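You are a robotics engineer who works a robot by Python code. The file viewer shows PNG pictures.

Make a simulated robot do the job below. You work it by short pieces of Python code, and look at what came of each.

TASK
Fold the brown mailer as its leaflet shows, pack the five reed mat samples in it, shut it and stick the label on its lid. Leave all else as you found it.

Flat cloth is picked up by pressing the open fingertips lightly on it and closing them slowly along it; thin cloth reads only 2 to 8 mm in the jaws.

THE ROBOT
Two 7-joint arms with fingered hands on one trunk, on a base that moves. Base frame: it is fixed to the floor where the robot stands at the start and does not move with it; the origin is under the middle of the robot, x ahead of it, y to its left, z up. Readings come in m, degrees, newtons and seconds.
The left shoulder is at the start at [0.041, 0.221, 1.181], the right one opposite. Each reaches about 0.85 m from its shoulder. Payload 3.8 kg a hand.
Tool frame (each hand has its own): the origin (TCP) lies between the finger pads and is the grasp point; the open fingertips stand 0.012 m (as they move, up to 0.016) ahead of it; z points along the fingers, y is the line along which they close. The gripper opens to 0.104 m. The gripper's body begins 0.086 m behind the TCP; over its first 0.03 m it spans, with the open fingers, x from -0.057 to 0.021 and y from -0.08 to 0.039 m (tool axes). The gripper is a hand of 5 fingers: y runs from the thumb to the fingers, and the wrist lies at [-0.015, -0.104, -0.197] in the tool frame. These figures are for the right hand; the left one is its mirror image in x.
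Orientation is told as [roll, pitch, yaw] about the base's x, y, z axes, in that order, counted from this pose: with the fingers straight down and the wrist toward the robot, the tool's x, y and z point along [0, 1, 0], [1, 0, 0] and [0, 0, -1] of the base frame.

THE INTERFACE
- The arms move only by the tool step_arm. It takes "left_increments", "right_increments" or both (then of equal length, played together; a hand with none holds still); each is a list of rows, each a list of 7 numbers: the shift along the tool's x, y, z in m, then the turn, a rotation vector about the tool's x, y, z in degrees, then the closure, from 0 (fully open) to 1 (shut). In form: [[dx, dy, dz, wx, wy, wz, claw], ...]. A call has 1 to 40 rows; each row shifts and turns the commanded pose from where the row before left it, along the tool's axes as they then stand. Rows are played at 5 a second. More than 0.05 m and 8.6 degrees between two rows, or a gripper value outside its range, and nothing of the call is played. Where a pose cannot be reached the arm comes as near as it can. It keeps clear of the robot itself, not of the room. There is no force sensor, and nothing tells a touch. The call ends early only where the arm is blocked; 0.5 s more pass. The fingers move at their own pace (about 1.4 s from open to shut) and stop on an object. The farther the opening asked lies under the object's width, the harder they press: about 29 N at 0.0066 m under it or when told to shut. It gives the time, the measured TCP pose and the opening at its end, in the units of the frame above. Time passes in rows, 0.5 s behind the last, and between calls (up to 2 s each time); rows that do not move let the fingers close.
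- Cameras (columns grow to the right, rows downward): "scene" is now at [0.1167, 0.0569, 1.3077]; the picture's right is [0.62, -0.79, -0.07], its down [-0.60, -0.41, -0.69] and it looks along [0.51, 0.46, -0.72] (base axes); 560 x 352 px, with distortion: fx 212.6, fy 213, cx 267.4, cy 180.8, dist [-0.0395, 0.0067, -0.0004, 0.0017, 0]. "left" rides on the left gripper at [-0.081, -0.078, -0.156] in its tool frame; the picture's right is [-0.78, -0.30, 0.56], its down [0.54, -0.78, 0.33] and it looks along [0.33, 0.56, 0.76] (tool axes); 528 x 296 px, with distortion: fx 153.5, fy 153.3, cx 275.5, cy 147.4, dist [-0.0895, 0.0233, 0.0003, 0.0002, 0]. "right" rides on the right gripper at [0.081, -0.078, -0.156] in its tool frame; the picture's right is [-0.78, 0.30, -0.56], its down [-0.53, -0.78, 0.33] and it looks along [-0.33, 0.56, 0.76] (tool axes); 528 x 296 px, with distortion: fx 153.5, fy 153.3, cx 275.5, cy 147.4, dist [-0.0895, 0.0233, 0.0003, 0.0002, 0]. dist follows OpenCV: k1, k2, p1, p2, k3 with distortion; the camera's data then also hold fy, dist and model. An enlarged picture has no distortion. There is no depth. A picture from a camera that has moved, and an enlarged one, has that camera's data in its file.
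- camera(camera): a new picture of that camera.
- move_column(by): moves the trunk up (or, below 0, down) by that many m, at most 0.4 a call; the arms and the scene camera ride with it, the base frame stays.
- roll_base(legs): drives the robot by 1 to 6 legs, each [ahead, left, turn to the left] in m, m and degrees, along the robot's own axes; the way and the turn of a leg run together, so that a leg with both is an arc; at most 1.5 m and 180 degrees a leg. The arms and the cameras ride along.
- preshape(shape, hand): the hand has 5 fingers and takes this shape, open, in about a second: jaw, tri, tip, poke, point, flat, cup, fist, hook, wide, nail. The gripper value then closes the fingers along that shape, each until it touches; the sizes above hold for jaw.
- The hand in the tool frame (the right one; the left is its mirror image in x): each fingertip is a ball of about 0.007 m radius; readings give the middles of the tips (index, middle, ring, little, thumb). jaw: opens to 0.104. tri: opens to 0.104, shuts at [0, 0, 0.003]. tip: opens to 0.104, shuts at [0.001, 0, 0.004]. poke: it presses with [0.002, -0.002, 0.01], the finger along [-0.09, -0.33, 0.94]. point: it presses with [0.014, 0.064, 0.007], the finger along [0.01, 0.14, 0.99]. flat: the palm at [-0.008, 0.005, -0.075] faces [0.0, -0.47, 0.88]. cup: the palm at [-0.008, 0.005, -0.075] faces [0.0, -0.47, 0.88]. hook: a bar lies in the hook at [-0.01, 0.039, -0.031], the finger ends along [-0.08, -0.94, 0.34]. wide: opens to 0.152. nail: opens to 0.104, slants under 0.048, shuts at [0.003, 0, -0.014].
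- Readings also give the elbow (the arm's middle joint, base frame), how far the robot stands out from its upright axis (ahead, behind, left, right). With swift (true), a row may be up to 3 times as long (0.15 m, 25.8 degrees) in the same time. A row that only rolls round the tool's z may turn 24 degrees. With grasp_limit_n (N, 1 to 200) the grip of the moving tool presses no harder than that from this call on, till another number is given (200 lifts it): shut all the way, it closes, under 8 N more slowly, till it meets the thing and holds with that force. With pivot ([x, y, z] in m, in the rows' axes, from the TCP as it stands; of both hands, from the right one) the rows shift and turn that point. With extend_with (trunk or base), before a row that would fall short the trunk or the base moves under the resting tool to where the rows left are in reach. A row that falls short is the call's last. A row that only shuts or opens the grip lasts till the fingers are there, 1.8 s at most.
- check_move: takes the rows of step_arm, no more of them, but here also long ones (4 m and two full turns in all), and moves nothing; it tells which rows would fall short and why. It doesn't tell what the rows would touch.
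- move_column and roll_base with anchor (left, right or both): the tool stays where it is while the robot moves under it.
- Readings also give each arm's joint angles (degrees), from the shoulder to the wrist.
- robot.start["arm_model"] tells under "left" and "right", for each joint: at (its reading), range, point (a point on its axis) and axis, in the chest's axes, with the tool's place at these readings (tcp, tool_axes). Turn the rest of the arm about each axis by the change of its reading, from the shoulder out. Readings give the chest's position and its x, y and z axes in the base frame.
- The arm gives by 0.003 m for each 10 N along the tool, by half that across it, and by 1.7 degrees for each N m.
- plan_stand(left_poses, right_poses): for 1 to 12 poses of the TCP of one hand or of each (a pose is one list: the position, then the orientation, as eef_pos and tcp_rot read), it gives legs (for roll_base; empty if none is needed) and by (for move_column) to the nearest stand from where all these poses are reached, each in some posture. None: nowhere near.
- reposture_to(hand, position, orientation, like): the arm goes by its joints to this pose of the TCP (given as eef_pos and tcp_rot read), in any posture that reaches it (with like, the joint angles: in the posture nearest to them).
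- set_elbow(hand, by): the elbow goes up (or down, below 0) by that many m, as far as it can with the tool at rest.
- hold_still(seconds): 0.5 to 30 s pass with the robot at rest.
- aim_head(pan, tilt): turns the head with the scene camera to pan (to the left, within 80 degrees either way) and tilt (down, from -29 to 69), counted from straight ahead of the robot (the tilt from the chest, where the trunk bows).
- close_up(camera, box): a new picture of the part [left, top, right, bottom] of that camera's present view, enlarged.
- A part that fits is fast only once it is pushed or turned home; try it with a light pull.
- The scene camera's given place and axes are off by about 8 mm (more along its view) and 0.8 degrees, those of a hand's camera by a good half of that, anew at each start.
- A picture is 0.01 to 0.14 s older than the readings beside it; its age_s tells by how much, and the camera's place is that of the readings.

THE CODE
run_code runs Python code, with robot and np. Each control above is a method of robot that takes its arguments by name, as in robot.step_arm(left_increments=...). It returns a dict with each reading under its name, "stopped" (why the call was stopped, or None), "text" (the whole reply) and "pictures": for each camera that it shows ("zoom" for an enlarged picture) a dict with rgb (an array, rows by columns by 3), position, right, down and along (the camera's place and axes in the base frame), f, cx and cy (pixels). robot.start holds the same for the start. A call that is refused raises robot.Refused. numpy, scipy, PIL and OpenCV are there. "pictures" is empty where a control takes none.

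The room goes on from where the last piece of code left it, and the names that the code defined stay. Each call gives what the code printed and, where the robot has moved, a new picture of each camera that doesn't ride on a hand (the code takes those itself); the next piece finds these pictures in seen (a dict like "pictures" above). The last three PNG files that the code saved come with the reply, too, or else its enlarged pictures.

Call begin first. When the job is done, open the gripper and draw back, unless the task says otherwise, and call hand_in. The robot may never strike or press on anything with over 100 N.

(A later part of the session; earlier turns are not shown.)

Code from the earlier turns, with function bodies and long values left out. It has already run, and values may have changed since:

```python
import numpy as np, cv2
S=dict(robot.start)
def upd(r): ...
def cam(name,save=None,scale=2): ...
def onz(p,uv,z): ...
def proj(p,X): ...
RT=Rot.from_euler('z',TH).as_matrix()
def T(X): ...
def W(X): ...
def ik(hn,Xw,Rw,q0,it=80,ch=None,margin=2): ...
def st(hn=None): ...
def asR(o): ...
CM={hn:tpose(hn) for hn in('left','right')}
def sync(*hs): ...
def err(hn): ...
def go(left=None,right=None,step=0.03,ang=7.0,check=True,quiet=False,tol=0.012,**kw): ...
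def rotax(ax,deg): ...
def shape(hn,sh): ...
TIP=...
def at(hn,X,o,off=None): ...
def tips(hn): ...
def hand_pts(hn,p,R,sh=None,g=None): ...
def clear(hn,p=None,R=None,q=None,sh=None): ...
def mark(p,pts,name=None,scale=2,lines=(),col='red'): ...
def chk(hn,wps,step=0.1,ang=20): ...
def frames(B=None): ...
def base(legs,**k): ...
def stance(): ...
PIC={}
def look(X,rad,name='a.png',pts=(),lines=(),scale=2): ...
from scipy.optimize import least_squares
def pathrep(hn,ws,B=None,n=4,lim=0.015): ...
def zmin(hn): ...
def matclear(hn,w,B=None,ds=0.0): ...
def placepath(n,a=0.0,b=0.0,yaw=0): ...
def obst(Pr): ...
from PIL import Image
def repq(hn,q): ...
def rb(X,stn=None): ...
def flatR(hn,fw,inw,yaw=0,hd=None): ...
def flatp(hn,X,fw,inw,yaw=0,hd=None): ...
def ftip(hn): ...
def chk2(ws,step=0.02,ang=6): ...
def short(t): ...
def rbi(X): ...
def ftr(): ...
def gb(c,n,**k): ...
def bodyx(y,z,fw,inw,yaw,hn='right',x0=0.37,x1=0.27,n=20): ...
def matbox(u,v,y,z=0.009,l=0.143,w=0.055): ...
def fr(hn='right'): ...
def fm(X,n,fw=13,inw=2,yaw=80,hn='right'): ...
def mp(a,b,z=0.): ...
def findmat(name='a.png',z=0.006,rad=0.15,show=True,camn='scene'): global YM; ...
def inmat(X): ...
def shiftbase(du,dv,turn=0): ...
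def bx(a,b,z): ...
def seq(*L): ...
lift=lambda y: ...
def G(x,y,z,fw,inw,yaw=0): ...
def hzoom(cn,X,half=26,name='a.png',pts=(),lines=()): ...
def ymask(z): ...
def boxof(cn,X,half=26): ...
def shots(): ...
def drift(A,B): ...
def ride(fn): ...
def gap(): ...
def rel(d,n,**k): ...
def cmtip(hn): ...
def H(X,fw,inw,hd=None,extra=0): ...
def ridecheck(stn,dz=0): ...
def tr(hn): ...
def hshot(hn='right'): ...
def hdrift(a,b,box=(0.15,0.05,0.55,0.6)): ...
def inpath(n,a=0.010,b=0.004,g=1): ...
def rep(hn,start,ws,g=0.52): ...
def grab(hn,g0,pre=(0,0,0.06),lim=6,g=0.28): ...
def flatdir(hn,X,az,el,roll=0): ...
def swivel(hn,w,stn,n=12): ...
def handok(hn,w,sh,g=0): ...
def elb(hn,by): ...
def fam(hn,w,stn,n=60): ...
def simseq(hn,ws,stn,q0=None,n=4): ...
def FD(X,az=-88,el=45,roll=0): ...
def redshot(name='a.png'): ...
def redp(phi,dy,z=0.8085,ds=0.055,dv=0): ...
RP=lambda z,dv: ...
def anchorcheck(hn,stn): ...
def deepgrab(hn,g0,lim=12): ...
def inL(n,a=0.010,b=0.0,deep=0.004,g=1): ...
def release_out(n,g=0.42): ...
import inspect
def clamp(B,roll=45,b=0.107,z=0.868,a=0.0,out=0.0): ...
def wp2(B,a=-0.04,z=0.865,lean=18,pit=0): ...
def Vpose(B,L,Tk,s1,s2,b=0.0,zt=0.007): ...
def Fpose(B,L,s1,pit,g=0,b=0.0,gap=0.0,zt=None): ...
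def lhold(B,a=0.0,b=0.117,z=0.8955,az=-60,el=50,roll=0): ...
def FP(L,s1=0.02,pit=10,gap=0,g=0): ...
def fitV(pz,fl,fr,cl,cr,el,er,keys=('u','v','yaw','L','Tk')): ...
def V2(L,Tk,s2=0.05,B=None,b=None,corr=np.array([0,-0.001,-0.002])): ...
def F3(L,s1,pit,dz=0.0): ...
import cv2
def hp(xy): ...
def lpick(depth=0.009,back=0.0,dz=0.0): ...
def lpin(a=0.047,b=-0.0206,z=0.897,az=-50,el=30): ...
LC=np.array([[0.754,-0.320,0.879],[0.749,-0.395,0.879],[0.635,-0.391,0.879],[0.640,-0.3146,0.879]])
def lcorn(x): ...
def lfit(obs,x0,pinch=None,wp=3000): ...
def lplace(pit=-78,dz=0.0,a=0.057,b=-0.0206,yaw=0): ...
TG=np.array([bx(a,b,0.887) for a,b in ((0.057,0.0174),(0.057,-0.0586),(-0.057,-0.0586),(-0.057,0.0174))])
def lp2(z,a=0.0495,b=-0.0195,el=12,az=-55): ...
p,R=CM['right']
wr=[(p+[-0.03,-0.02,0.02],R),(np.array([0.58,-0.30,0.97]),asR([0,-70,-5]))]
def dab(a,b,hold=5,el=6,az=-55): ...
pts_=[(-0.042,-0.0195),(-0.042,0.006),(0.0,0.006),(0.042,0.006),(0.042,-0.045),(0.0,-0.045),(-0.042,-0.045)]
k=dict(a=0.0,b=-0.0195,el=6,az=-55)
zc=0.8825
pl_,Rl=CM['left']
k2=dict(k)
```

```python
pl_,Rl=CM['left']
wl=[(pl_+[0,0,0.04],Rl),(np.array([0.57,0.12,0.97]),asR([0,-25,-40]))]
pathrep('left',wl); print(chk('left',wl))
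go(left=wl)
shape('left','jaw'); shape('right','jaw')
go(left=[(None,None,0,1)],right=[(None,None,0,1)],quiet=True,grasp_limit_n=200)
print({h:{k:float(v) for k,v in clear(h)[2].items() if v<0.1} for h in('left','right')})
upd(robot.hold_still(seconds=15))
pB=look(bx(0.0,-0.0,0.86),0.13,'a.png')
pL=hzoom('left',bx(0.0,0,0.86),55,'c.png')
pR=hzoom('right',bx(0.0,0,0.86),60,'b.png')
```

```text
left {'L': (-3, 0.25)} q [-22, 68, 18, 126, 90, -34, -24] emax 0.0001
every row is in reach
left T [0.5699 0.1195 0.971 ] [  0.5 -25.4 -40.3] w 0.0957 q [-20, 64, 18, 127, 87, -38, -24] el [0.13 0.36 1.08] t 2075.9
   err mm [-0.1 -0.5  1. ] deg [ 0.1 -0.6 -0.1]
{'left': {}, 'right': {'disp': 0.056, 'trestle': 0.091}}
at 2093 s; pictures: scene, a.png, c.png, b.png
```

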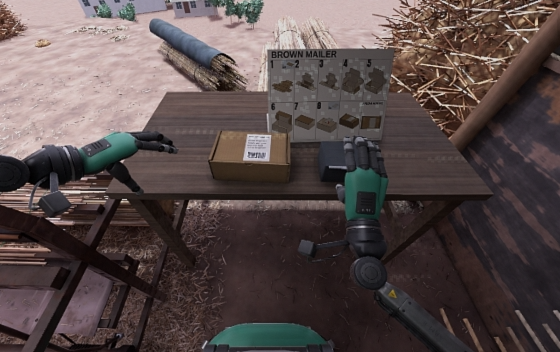

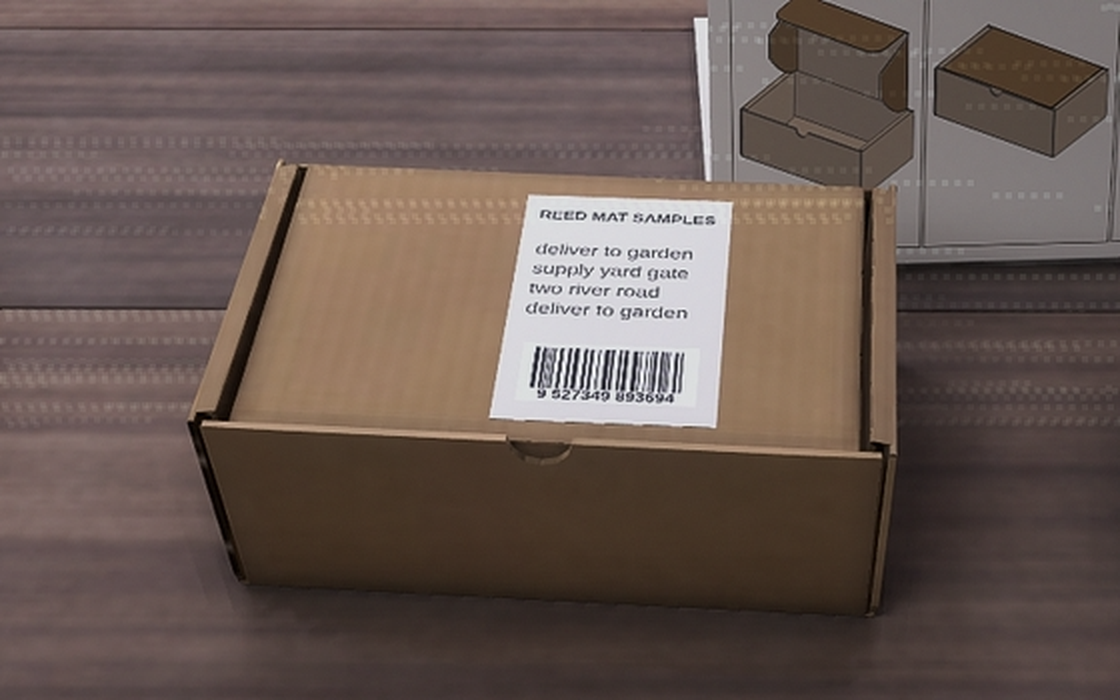

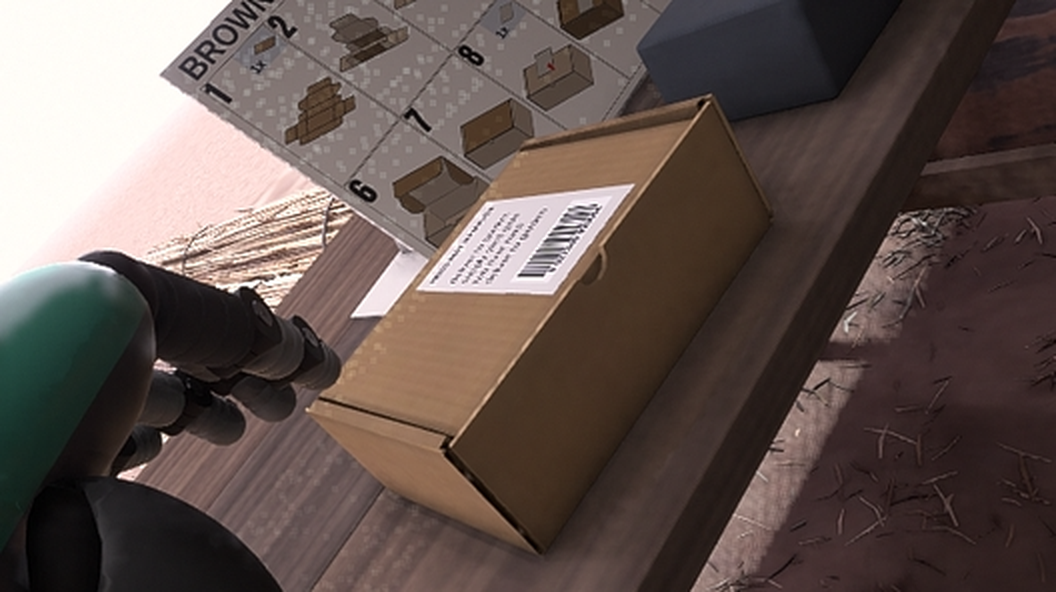

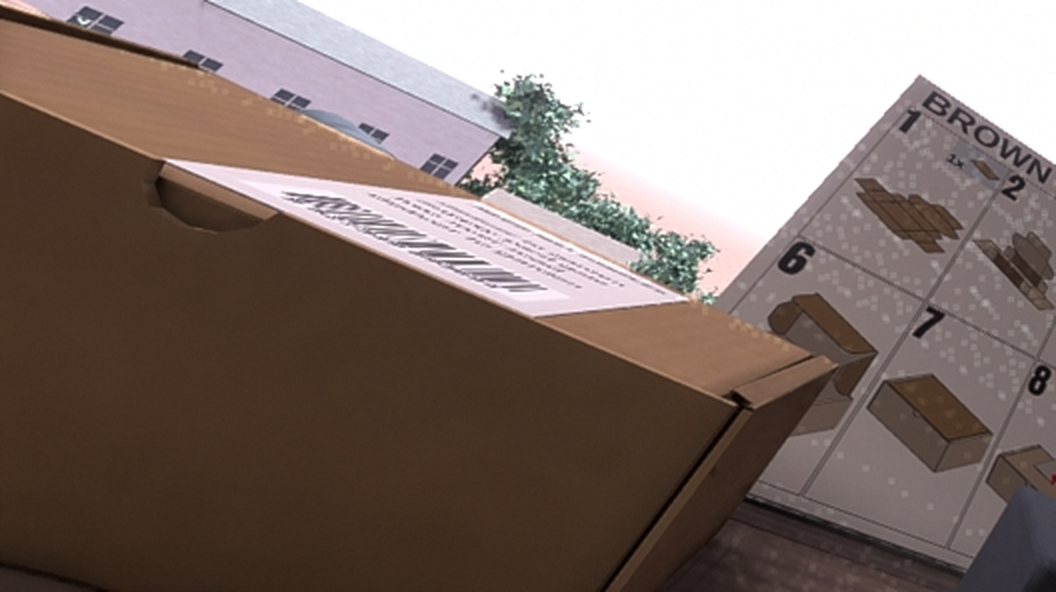

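```python
Hh2=cv2.getPerspectiveTransform(np.float32([[278,163],[896,188],[896,455],[190,421]]),np.float32([[0.0715,0.1195],[0.0715,-0.1195],[-0.0715,-0.1195],[-0.0715,0.1195]]))
LQ=cv2.perspectiveTransform(np.float32([[[528,194],[733,201],[717,428],[490,417]]]),Hh2)[0]; print(LQ.round(4),LQ.mean(0))
wr=[(np.array([0.55,-0.47,1.0]),asR([0,-60,-10]))]
pathrep('right',wr); print(chk('right',wr)); go(right=wr)
pN=cam('scene'); p0=robot.start['pictures']['scene']
pD=look(np.array([0.82,-0.35,0.9]),0.23,'a.png')
Dn=np.array([[0.6759,-0.2963,0.80],[0.6665,-0.411,0.80],[0.6662,-0.304,0.877],[0.6579,-0.402,0.879],*LC,[0.85,-0.125,0.8],[0.85,-0.548,0.8],[1.0,-0.125,1.08],[1.0,-0.548,1.08]])
im=mark(p0,Dn,None,4); c_=proj(p0,W(np.array([[0.8,-0.35,0.9]])))[0]*4; im.crop((int(c_[0]-450),int(c_[1]-330),int(c_[0]+450),int(c_[1]+270))).save('b.png')
mark(pD,Dn,'a.png',2); None
```

```text
[[ 0.0587  0.0202]
 [ 0.0596 -0.058 ]
 [-0.0628 -0.0593]
 [-0.0627  0.018 ]] [-0.0018 -0.0198]
right {} q [-52, 55, 19, 140, -66, -44, 113] emax 0.0001
every row is in reach
right T [ 0.5504 -0.4689  1.0012] [ -0.2 -60.   -9.8] w 0.102 q [-49, 52, 18, 140, -66, -41, 110] el [ 0.03 -0.58  1.08] t 2094.8
   err mm [0.4 1.1 1.2] deg [-0.1  0.   0. ]
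at 2095 s; pictures: scene, b.png, a.png
```

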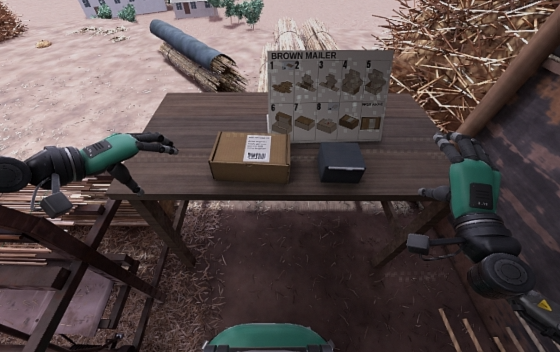

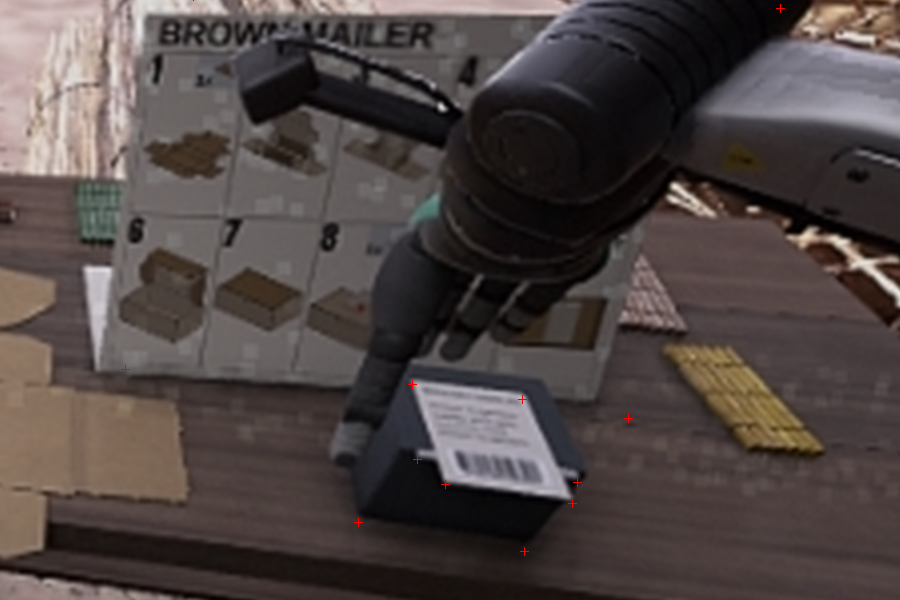

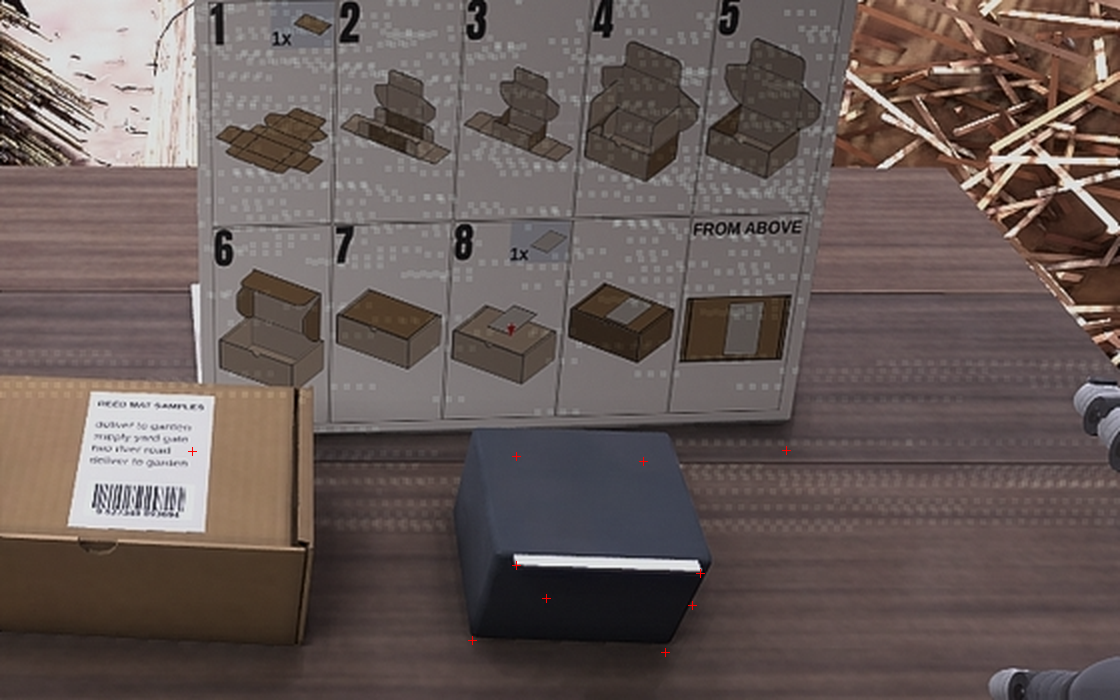

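```python
ox,oy=int(c_[0]-450),int(c_[1]-330)
f0=lambda x,y:((x+ox+0.5)/4-0.5,(y+oy+0.5)/4-0.5)
for nm,a,b in (('front right foot',(598,402),(790,425)),('rear left foot',(84,267),(192,285))):
    print(nm,T(onz(p0,f0(*a),0.802)).round(3),T(onz(pD,hp(b),0.802)).round(3))
print('start front left foot',T(onz(p0,f0(98,372),0.802)).round(3),' now, on the bottom edge',T(onz(pD,hp((316,436)),0.802)).round(3))
upd(robot.aim_head(pan=30,tilt=40)); cam('scene','a.png') if 'name' in inspect.signature(cam).parameters else None
Image.fromarray(cam('scene')['rgb']).resize((1120,704),Image.LANCZOS).save('a.png')
Image.fromarray(p0['rgb']).resize((1120,704),Image.LANCZOS).save('b.png')
upd(robot.aim_head(pan=-10,tilt=45)); look(bx(0.0,-0.0,0.86),0.13,'c.png'); st()
```

```text
front right foot [ 0.867 -0.529  0.802] [ 0.876 -0.558  0.802]
rear left foot [ 1.032 -0.085  0.802] [ 1.056 -0.125  0.802]
start front left foot [ 0.839 -0.099  0.802]  now, on the bottom edge [ 0.864 -0.214  0.802]
left T [0.5684 0.12   0.9699] [  0.2 -25.1 -40.1] w 0.1014 q [-19, 64, 18, 126, 87, -38, -25] el [0.14 0.36 1.08] t 2097.6
right T [ 0.5505 -0.469   1.0009] [ -0.2 -60.1  -9.8] w 0.102 q [-49, 52, 17, 140, -66, -41, 110] el [ 0.03 -0.59  1.07] t 2097.6
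at 2098 s; pictures: scene, a.png, b.png, c.png
```

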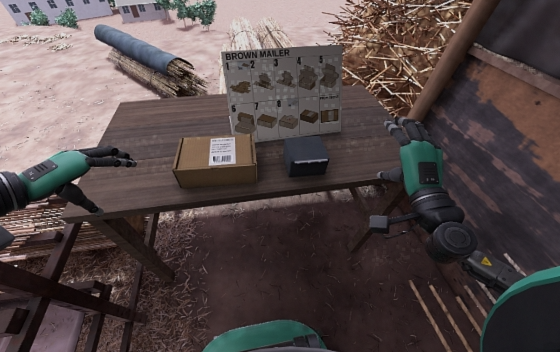

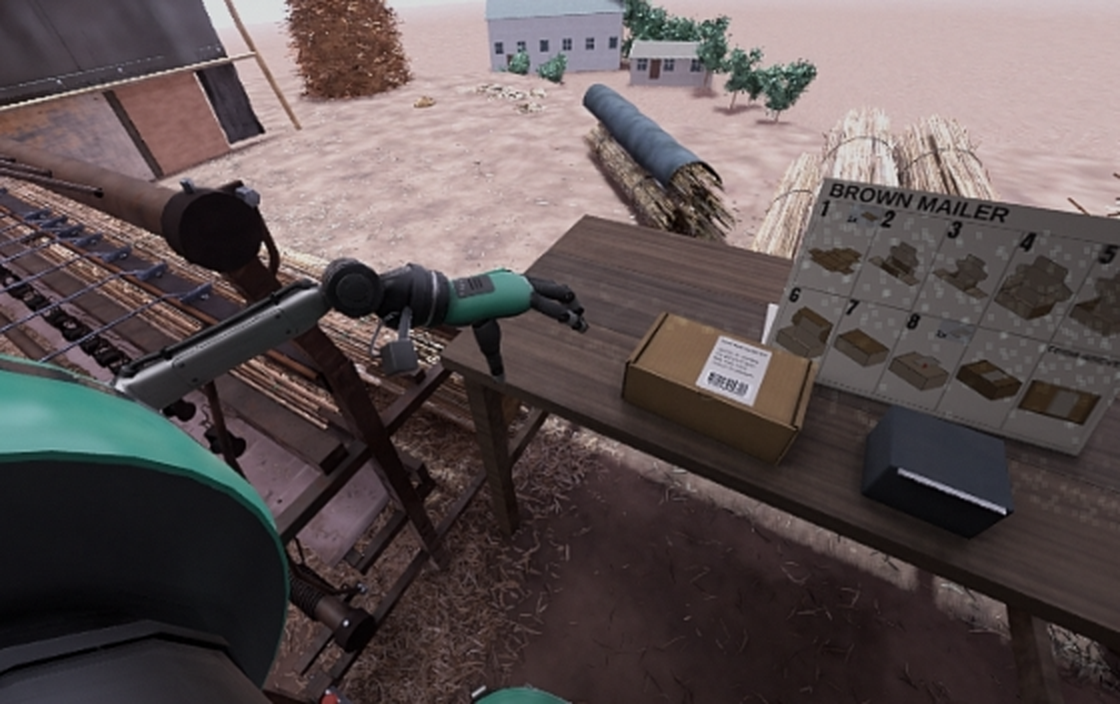

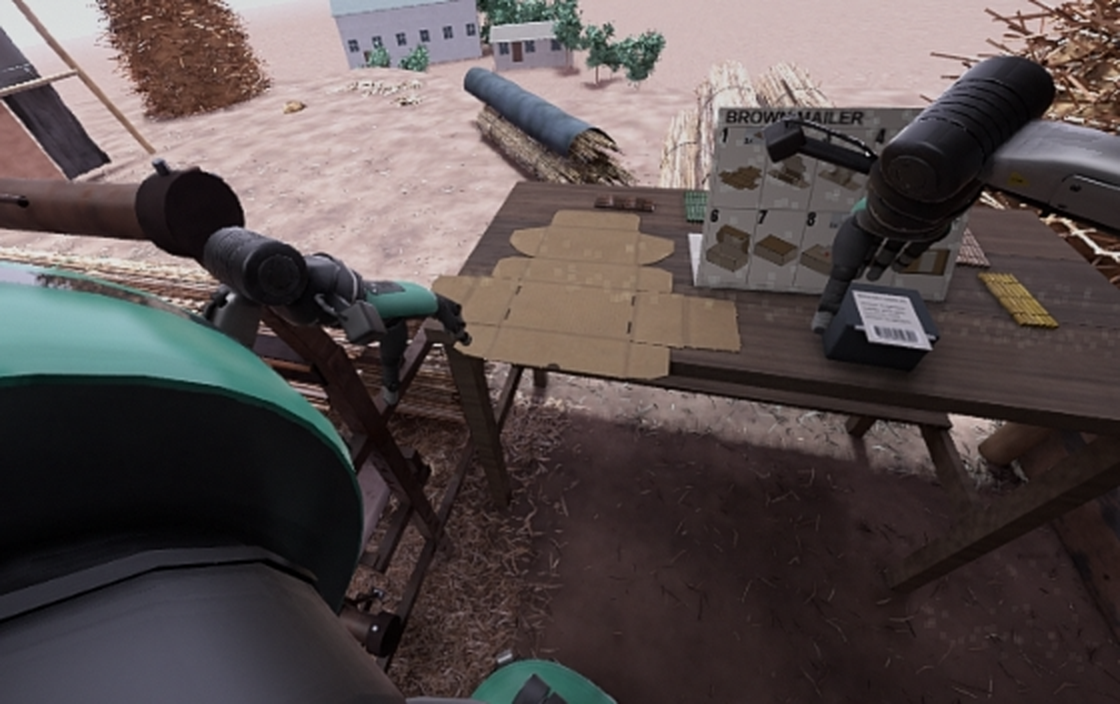

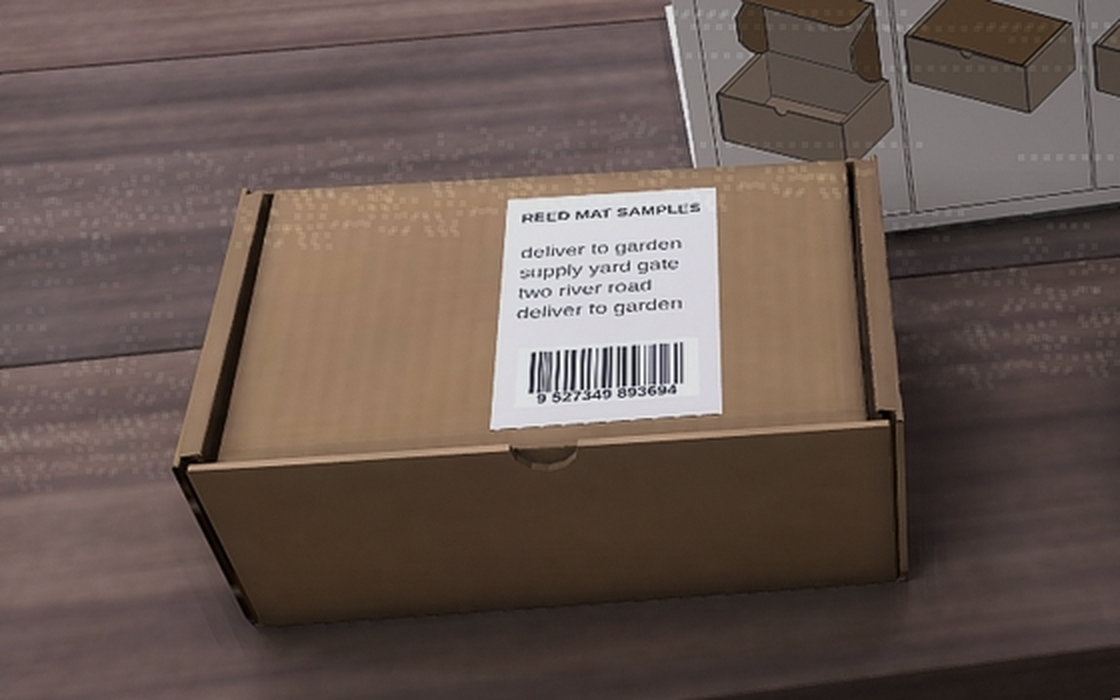

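```python
print(robot.start['pictures'].keys(), list(PIC.keys()))
upd(robot.aim_head(pan=-12,tilt=32))
pE=look(np.array([0.92,-0.34,0.93]),0.22,'a.png')
Image.fromarray(p0['rgb'][40:190,325:535]).resize((1260,900),Image.LANCZOS).save('b.png')
pR=hzoom('right',np.array([0.92,-0.34,0.93]),75,'c.png')
```

```text
dict_keys(['scene', 'right', 'left']) ['a.png', 'b.png', 'mats_left', 'c.png', 'behind', 'bz', 'r_side', None, 's.png']
at 2099 s; pictures: scene, a.png, b.png, c.png
```

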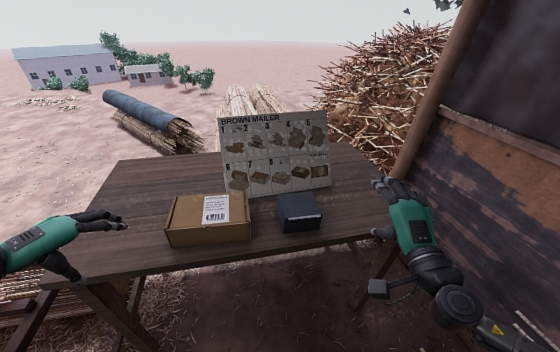

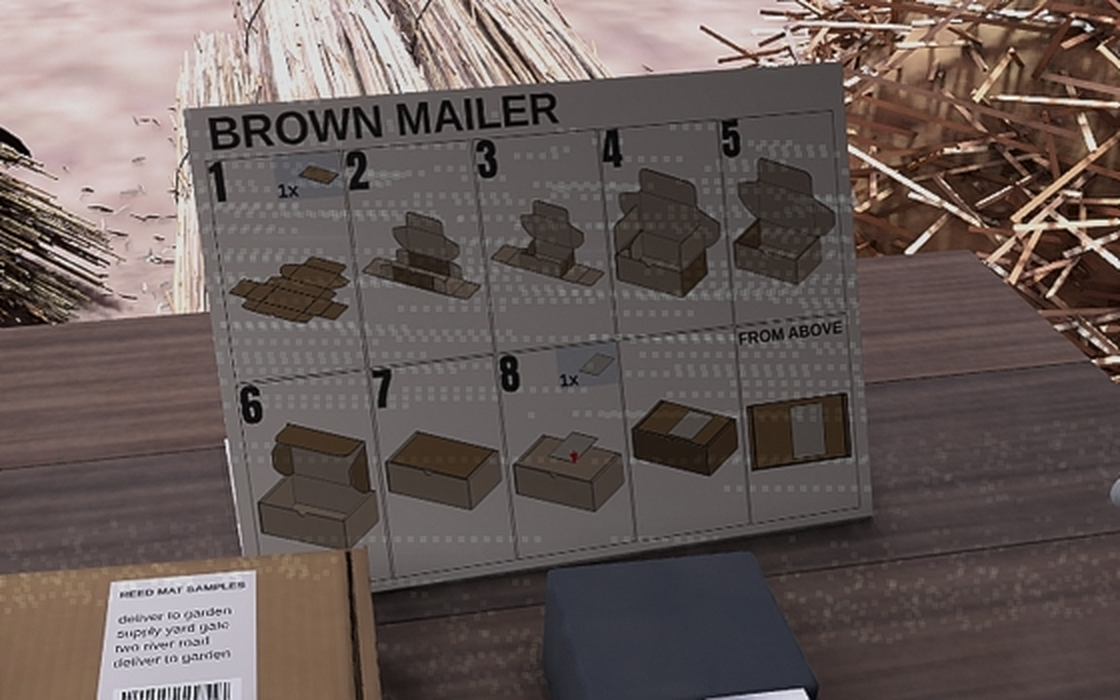

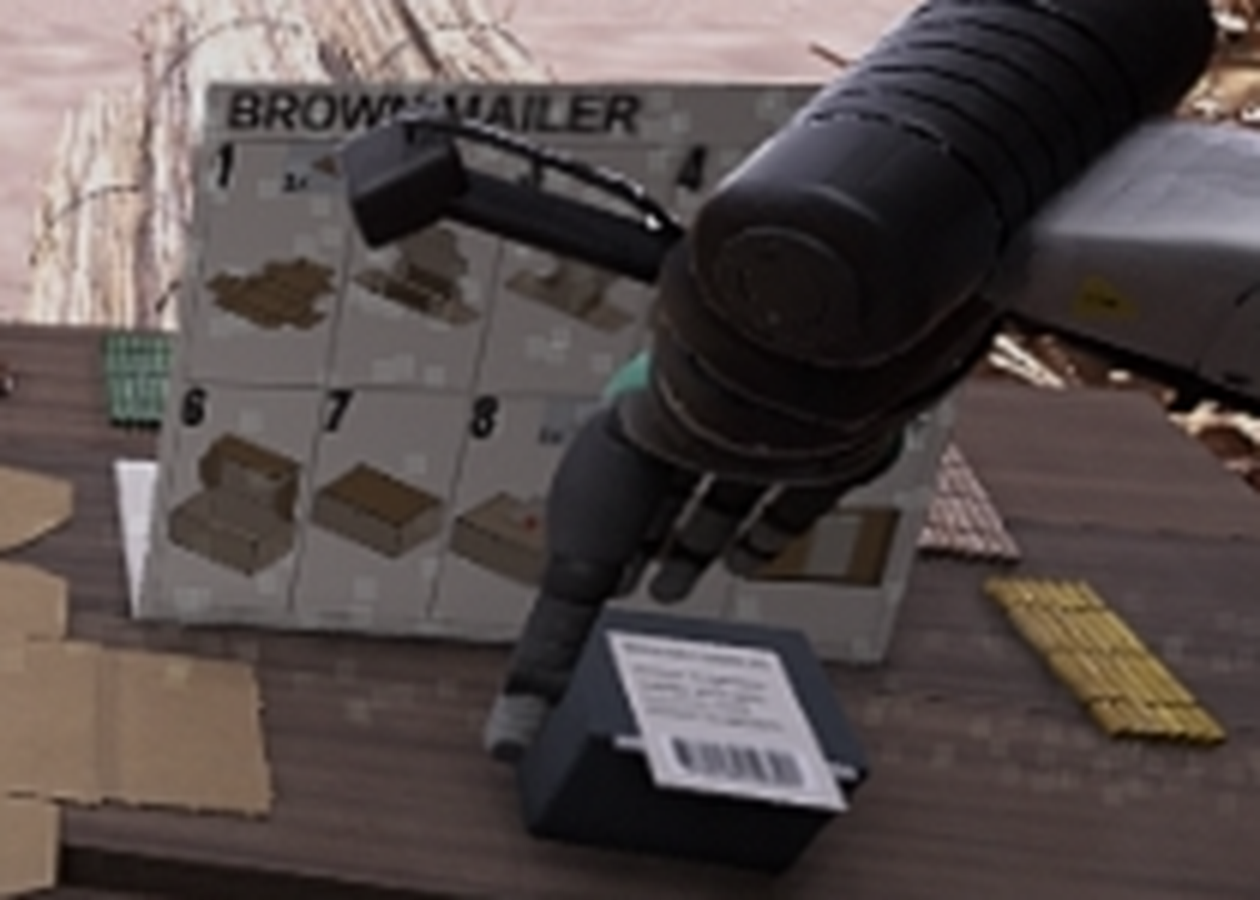

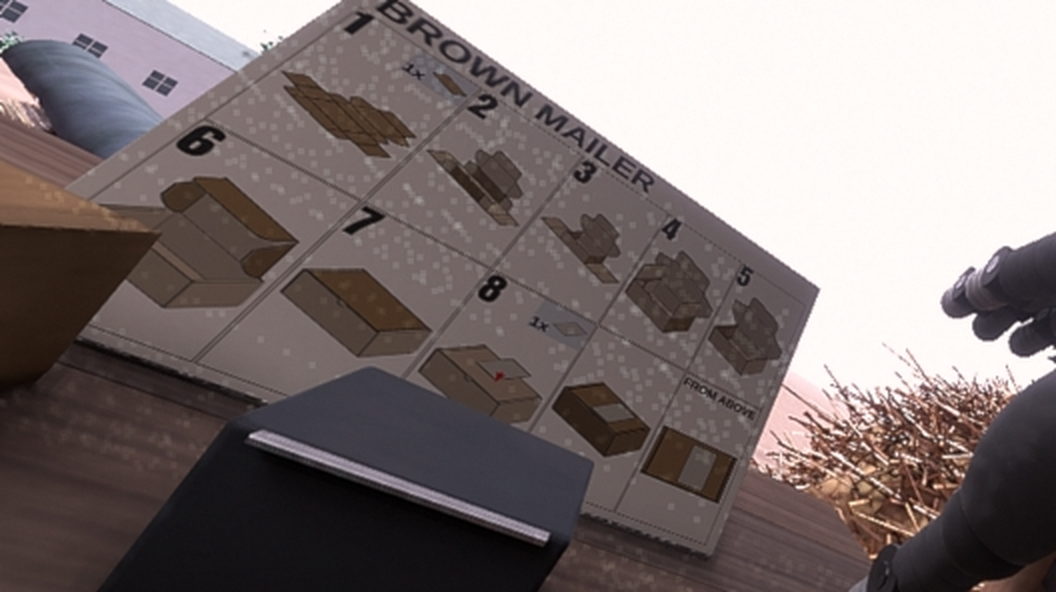

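```python
def board(x,st_):  # x: u,v,yaw,lean ; st_: (s left, t up)
    Rz=rotax([0,0,1],x[2]); up=Rz@[np.sin(np.radians(x[3])),0,np.cos(np.radians(x[3]))]
    return np.array([x[0],x[1],0.803])+np.outer(np.atleast_2d(st_)[:,0],Rz@[0,1,0])+np.outer(np.atleast_2d(st_)[:,1],up)
px2=lambda pic,X:(proj(pic,W(X))+0.5)*2-0.5
def res(y):
    w,h,sb=y[4:]; r=[]
    r+=list((px2(pE,board(y,[[w/2,h],[-w/2,h],[-w/2,0],[sb,0]]))-[[185,108],[842,62],[872,515],[372,592]]).ravel())
    r+=list(0.15*(px2(pR,board(y,[[-w/2,h],[-w/2,0]]))-[[819,290],[712,553]]).ravel())
    return r
o=least_squares(res,[0.87,-0.34,1,25,0.43,0.3,0.13],x_scale=[.001,.001,1,1,.001,.001,.001]); y=o.x; print(y.round(4),np.round(o.fun,1))
w_,h_=y[4:6]
def inb(px):
    return least_squares(lambda s:(px2(pE,board(y,[s]))[0]-px),[0,0.1],x_scale=.001).x
ST=np.array([[w_/2,h_],[w_/2,0],[-w_/2,0]]+[inb(p_) for p_ in ((366,371),(495,356),(392,578),(516,559),(848,392),(850,456))])
P0=np.array([(208,84),(133,617),(884,660),(320,389),(467,394),(292,615),(428,622),(897,510),(881,586)],float)
px6=lambda X:(proj(p0,W(X))-[325,40]+0.5)*6-0.5
print('label check px',(px6(LC)-[(607,630),(775,650),(848,810),(656,786)]).round(0).tolist())
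print('label start on z',[T(onz(p0,((a+0.5)/6-0.5+325,(b+0.5)/6-0.5+40),0.879))[:2].round(3).tolist() for a,b in [(607,630),(775,650),(848,810),(656,786)]],LC[:,:2].tolist())
o2=least_squares(lambda x:(px6(board(np.r_[x,y[3]],ST))-P0).ravel(),y[:3],x_scale=[.001,.001,1]); print('start',o2.x.round(4),np.round(o2.fun,0)); print('shift',(y[:3]-o2.x).round(4))
Y0=np.r_[o2.x,y[3]]; Y1=y[:4].copy()
cen=lambda x:board(x,[[0,h_/2]])[0]; print('centre shift',(cen(Y1)-cen(Y0)).round(4),np.linalg.norm(cen(Y1)-cen(Y0)))
```

```text
[ 0.8694 -0.3458  2.4956 29.7879  0.4249  0.3043  0.1378] [ 0.   0.3 -0.1 -0.3 -0.   0.1 -0.  -0.2  0.5  0.2 -0.2  1.4]
label check px [[2.0, 9.0], [-2.0, 11.0], [-0.0, 7.0], [2.0, 2.0]]
label start on z [[0.762, -0.321], [0.758, -0.399], [0.64, -0.393], [0.641, -0.314]] [[0.754, -0.32], [0.749, -0.395], [0.635, -0.391], [0.64, -0.3146]]
start [ 0.8546 -0.3122  3.6524] [ 3.  0.  6. -1. -7.  2.  3.  3.  4.  3. -5. -1. -2. -0.  3. -0. -7.  1.]
shift [ 0.0147 -0.0335 -1.1568]
centre shift [ 0.0148 -0.035   0.    ] 0.03805708979103036
at 2099 s; pictures: none, as the robot has not moved
```

```python
Image.fromarray(PIC['behind']['rgb']).resize((1056,592),Image.LANCZOS).save('a.png')
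stn=(0.33,-0.24,0,1.2)
ridecheck(stn)
def ledge(x,t=0.17,gap=0.0,past=0.012):
    E=board(x,[[-w_/2,t]])[0]; R=asR([0,-52,x[2]+8]); f=R@np.array([0.01,0.14,0.99])
    X=E+rotax([0,0,1],x[2])@[0,-0.0075-gap,0]+f*past
    return at('right',X,R,TIP['point'])
u0,v0,_,_=stance(); d=np.array([stn[0]-u0,stn[1]-v0,0])
simseq('right',[('now',(CM['right'][0]+d,CM['right'][1])),('side',ledge(Y1,gap=0.04,past=-0.03)),('gap',ledge(Y1,gap=0.015)),('push',ledge(Y1,gap=-0.036))],stn)
print(ledge(Y1)[0], obst(hand_pts('right',*ledge(Y1,gap=0.04),'point',0)))
```

```text
0.33 {'l': {}, 'r': {}}
0.66 {'l': {'box': 0.06}, 'r': {}}
1.0 {'l': {'box': 0.046}, 'r': {}}
   now (0.145, 'disp') e0.000 [-48, 52, 17, 140, -65, -42, 109] [ 0.24 -0.7   1.07]
   side (0.109, 'table') e0.000 [3, 68, -21, 96, -105, -19, 170] [ 0.39 -0.73  1.08]
   gap (0.087, 'table') e0.000 [13, 58, -27, 89, -109, -14, 167] [ 0.41 -0.7   1.03]
   push (0.078, 'table') e0.000 [6, 40, -11, 95, -104, -2, 143] [ 0.4  -0.65  0.97]
[ 0.937  -0.5802  0.8955] {'roller': np.float64(1.027947304372973), 'post': np.float64(1.0139719053943037), 'frame': np.float64(1.0111407989625896), 'leaflet': np.float64(0.04680805404532247), 'disp': np.float64(0.12166411694540535), 'wall': np.float64(0.2621459796117493), 'table': np.float64(0.09005186183345064), 'trestle': np.float64(0.37525660658774246), 'legs': np.float64(0.12015079857492024)}
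at 2099 s; pictures: a.png
```

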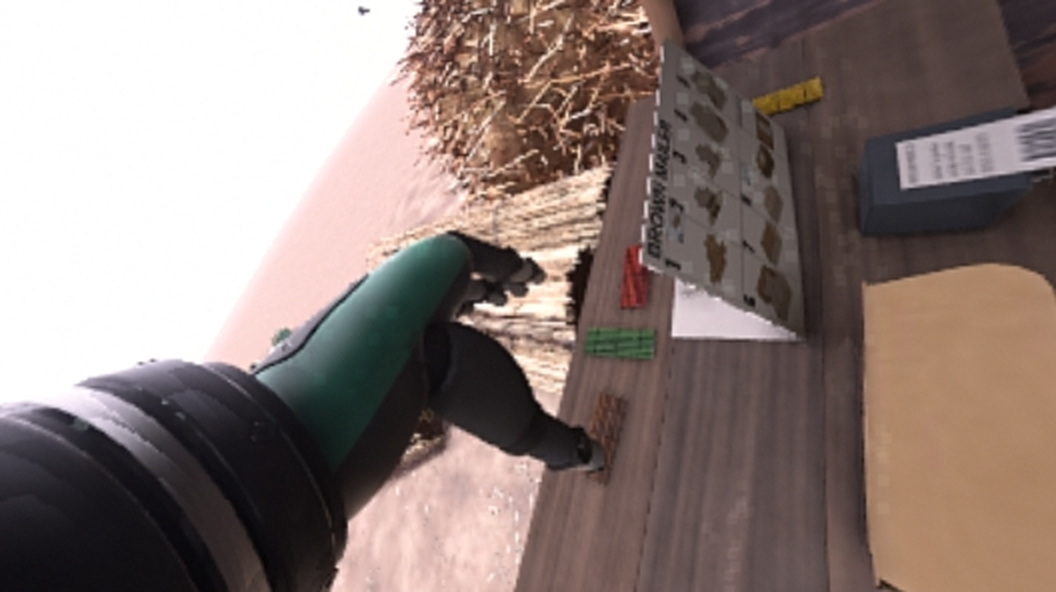

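```python
p,R=CM['left']; go(left=[(p+[0,0,0.04],R)],quiet=True)
shape('right','point')
ridecheck(stn)
r=base([[float(stn[0]-u0),float(stn[1]-v0),0]]); sync(); st(); print(stance(),{h:{k:float(v) for k,v in clear(h)[2].items() if v<0.1} for h in('left','right')})
upd(robot.aim_head(pan=-12,tilt=35))
side=ledge(Y1,gap=0.04,past=-0.03); gp=ledge(Y1,gap=0.015); ps=ledge(Y1,gap=-0.036)
pathrep('right',[side,gp]); print(chk('right',[side,gp,ps]))
look(np.array([0.9,-0.4,0.93]),0.28,'a.png',pts=board(Y1,[[w_/2,h_],[-w_/2,h_],[-w_/2,0],[-w_/2,0.17]]))
```

```text
0.33 {'l': {}, 'r': {}}
0.66 {'l': {}, 'r': {}}
1.0 {'l': {}, 'r': {}}
base None [ 0.332 -0.238  0.   ] 0.2
left T [0.7772 0.0101 1.01  ] [  0.2 -25.2 -40.2] w 0.1014 q [-18, 66, 23, 128, 88, -42, -20] el [0.35 0.26 1.09] t 2103.4
right T [ 0.757  -0.5792  1.0033] [ -0.3 -60.1  -9.9] w 0.0004 q [-49, 52, 17, 140, -66, -41, 110] el [ 0.24 -0.69  1.07] t 2103.4
(np.float64(0.3319230981018927), np.float64(-0.23841756845174264), 0.1999999999999993, 1.2022) {'left': {}, 'right': {}}
right {'leaflet': (22, 2.0)} q [16, 60, -32, 89, -106, -17, 166] emax 0.0003
every row is in reach
at 2104 s; pictures: scene, a.png
```

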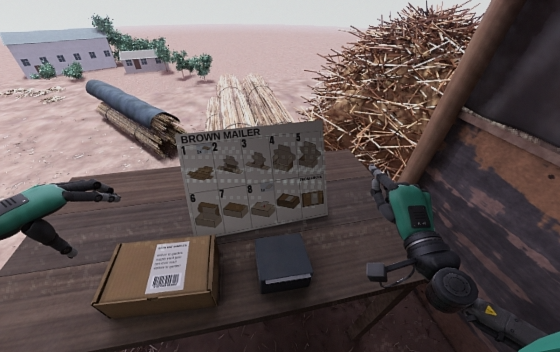

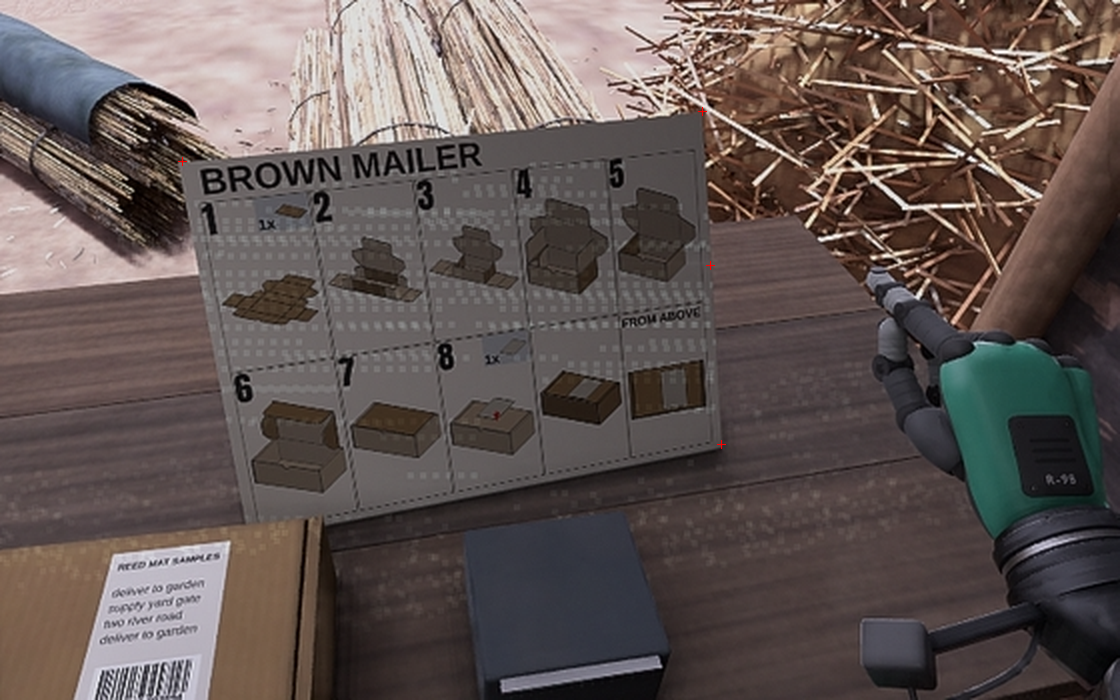

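```python
go(right=[side,(*ledge(Y1,gap=0.012,past=0.014),None,3)]); print(tips('right').round(3),{k:float(v) for k,v in clear('right')[2].items() if v<0.1})
E=board(Y1,[[-w_/2,0.17]])[0]
hzoom('right',E,55,'c.png',pts=[E])
look(E,0.1,'a.png',pts=[E])
```

```text
right T [ 0.9394 -0.592   0.8935] [ -0.2 -51.7  10.5] w 0.0004 q [15, 58, -30, 88, -107, -16, 166] el [ 0.42 -0.7   1.04] t 2106.9
   err mm [ 0.2 -0.1 -1. ] deg [-0.2  0.3 -0.2]
[[ 0.975 -0.572  0.938]
 [ 0.892 -0.611  0.923]
 [ 0.89  -0.627  0.924]
 [ 0.888 -0.638  0.927]
 [ 0.935 -0.576  0.935]] {'leaflet': 0.019, 'disp': 0.094, 'table': 0.085}
at 2107 s; pictures: scene, c.png, a.png
```

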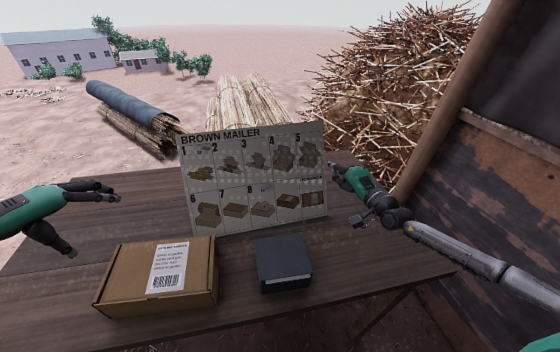

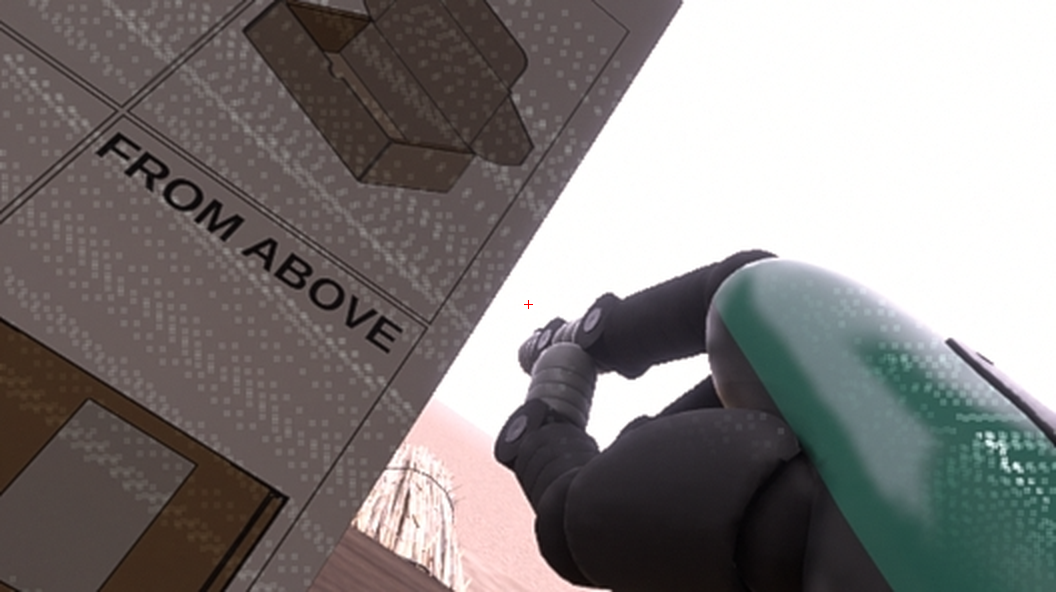

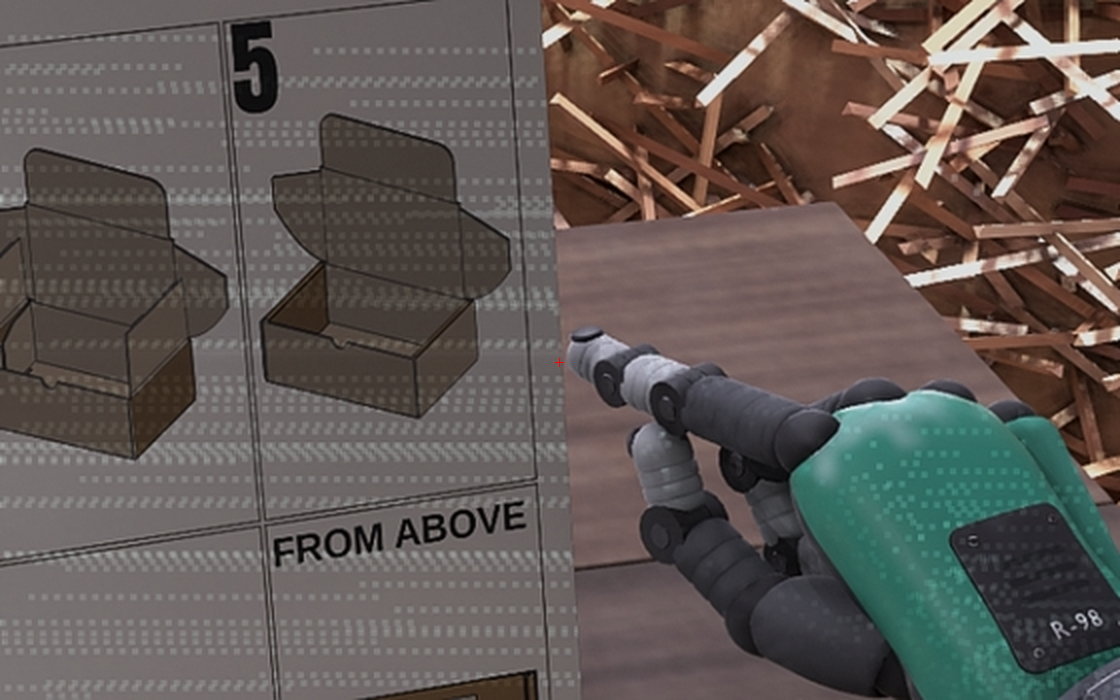

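```python
p,R=CM['right']; dv=rotax([0,0,1],8)@[0,1.,0]
go(right=[(p+0.030*dv,R,None,10)],quiet=True); tr('right')
pE2=look(np.array([0.92,-0.33,0.93]),0.26,'a.png',pts=np.vstack([board(Y1,[[w_/2,h_],[-w_/2,h_],[-w_/2,0]]),board(Y0,[[w_/2,h_],[-w_/2,h_],[-w_/2,0]])]))
hzoom('right',E+[0,0.02,0],55,'c.png')
```

```text
r tcp [ 934.9 -560.8  893.5] err [-0.2  1.3 -1. ] [-0.1  0.1 -0.3] w 0.096 tipz [945.4 923.2 923.8 926.6 934.5] tz [-0.0017, -0.0577, -0.0622, -0.0668, -0.0269]
at 2110 s; pictures: scene, a.png, c.png
```

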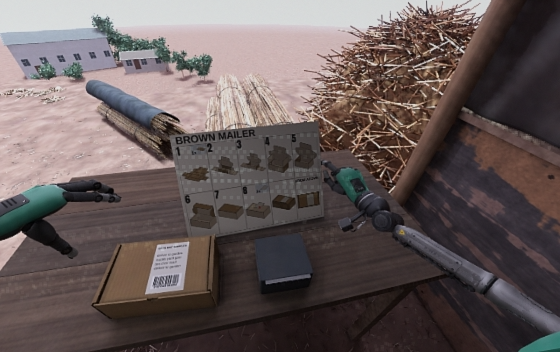

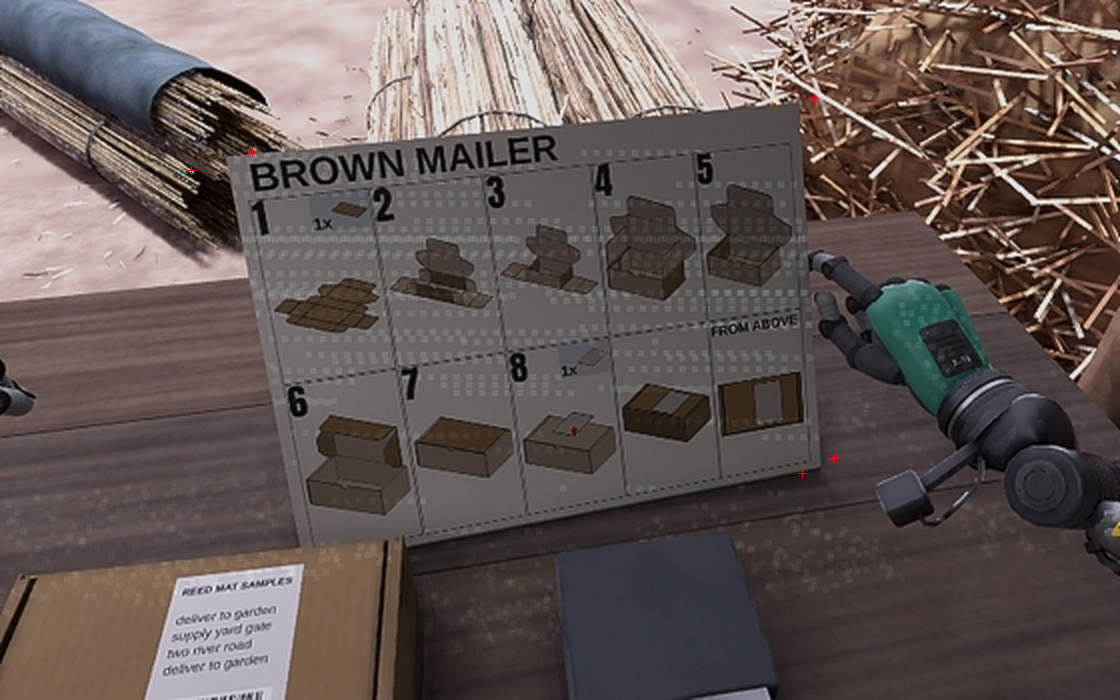

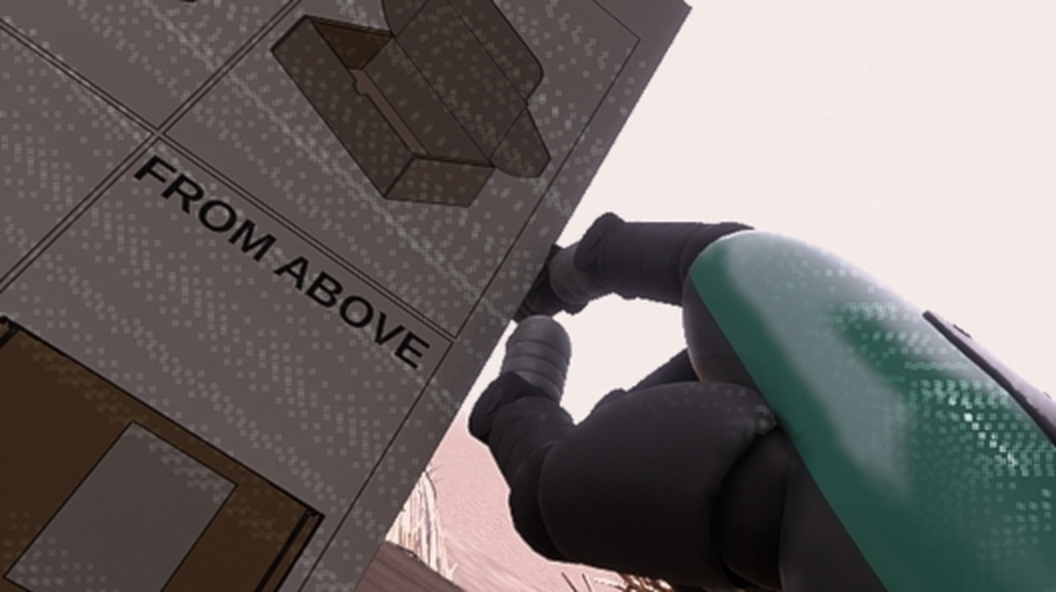

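```python
def bfit(pic,pts):
    o=least_squares(lambda x:(px2(pic,board(np.r_[x,y[3]],[[w_/2,h_],[-w_/2,h_],[-w_/2,0]]))-np.array(pts,float)).ravel(),y[:3],x_scale=[.001,.001,1]); x=np.r_[o.x,y[3]]
    print('pose',x.round(4),'res',np.round(o.fun,0),'centre off start',(cen(x)-cen(Y0)).round(4)); return x
Y2=bfit(pE2,[(228,157),(797,104),(820,466)]); print(S['right_fingertips'][0])
rem=float(np.clip((cen(Y0)-cen(Y2))[1],0,0.025))
p,R=CM['right']
go(right=[(p+rem*rotax([0,0,1],14)@[0,1.,0]/np.cos(np.radians(14)),R,None,8)],quiet=True); tr('right')
p,R=CM['right']; go(right=[(p+[0,-0.02,0],R,None,3),(p+[-0.06,-0.05,0.03],R,None,4)],quiet=True)
pE3=look(np.array([0.92,-0.33,0.93]),0.26,'a.png',pts=board(Y0,[[w_/2,h_],[-w_/2,h_],[-w_/2,0]]))
```

```text
pose [ 0.8649 -0.3295  2.2761 29.7879] res [-1.  0.  1. -1. -0.  0.] centre off start [ 0.0104 -0.0191  0.    ]
[0.0143, 0.0646, -0.0017]
  r tcp [ 931.7 -542.5  892.2] err [ 1.4  0.6 -2.3] [-0.1  0.1 -0.3] w 0.0001 tipz [941.  921.9 922.4 925.3 933.3] tz [0.0008, -0.0577, -0.0622, -0.0668, -0.0269]
at 2114 s; pictures: scene, a.png
```

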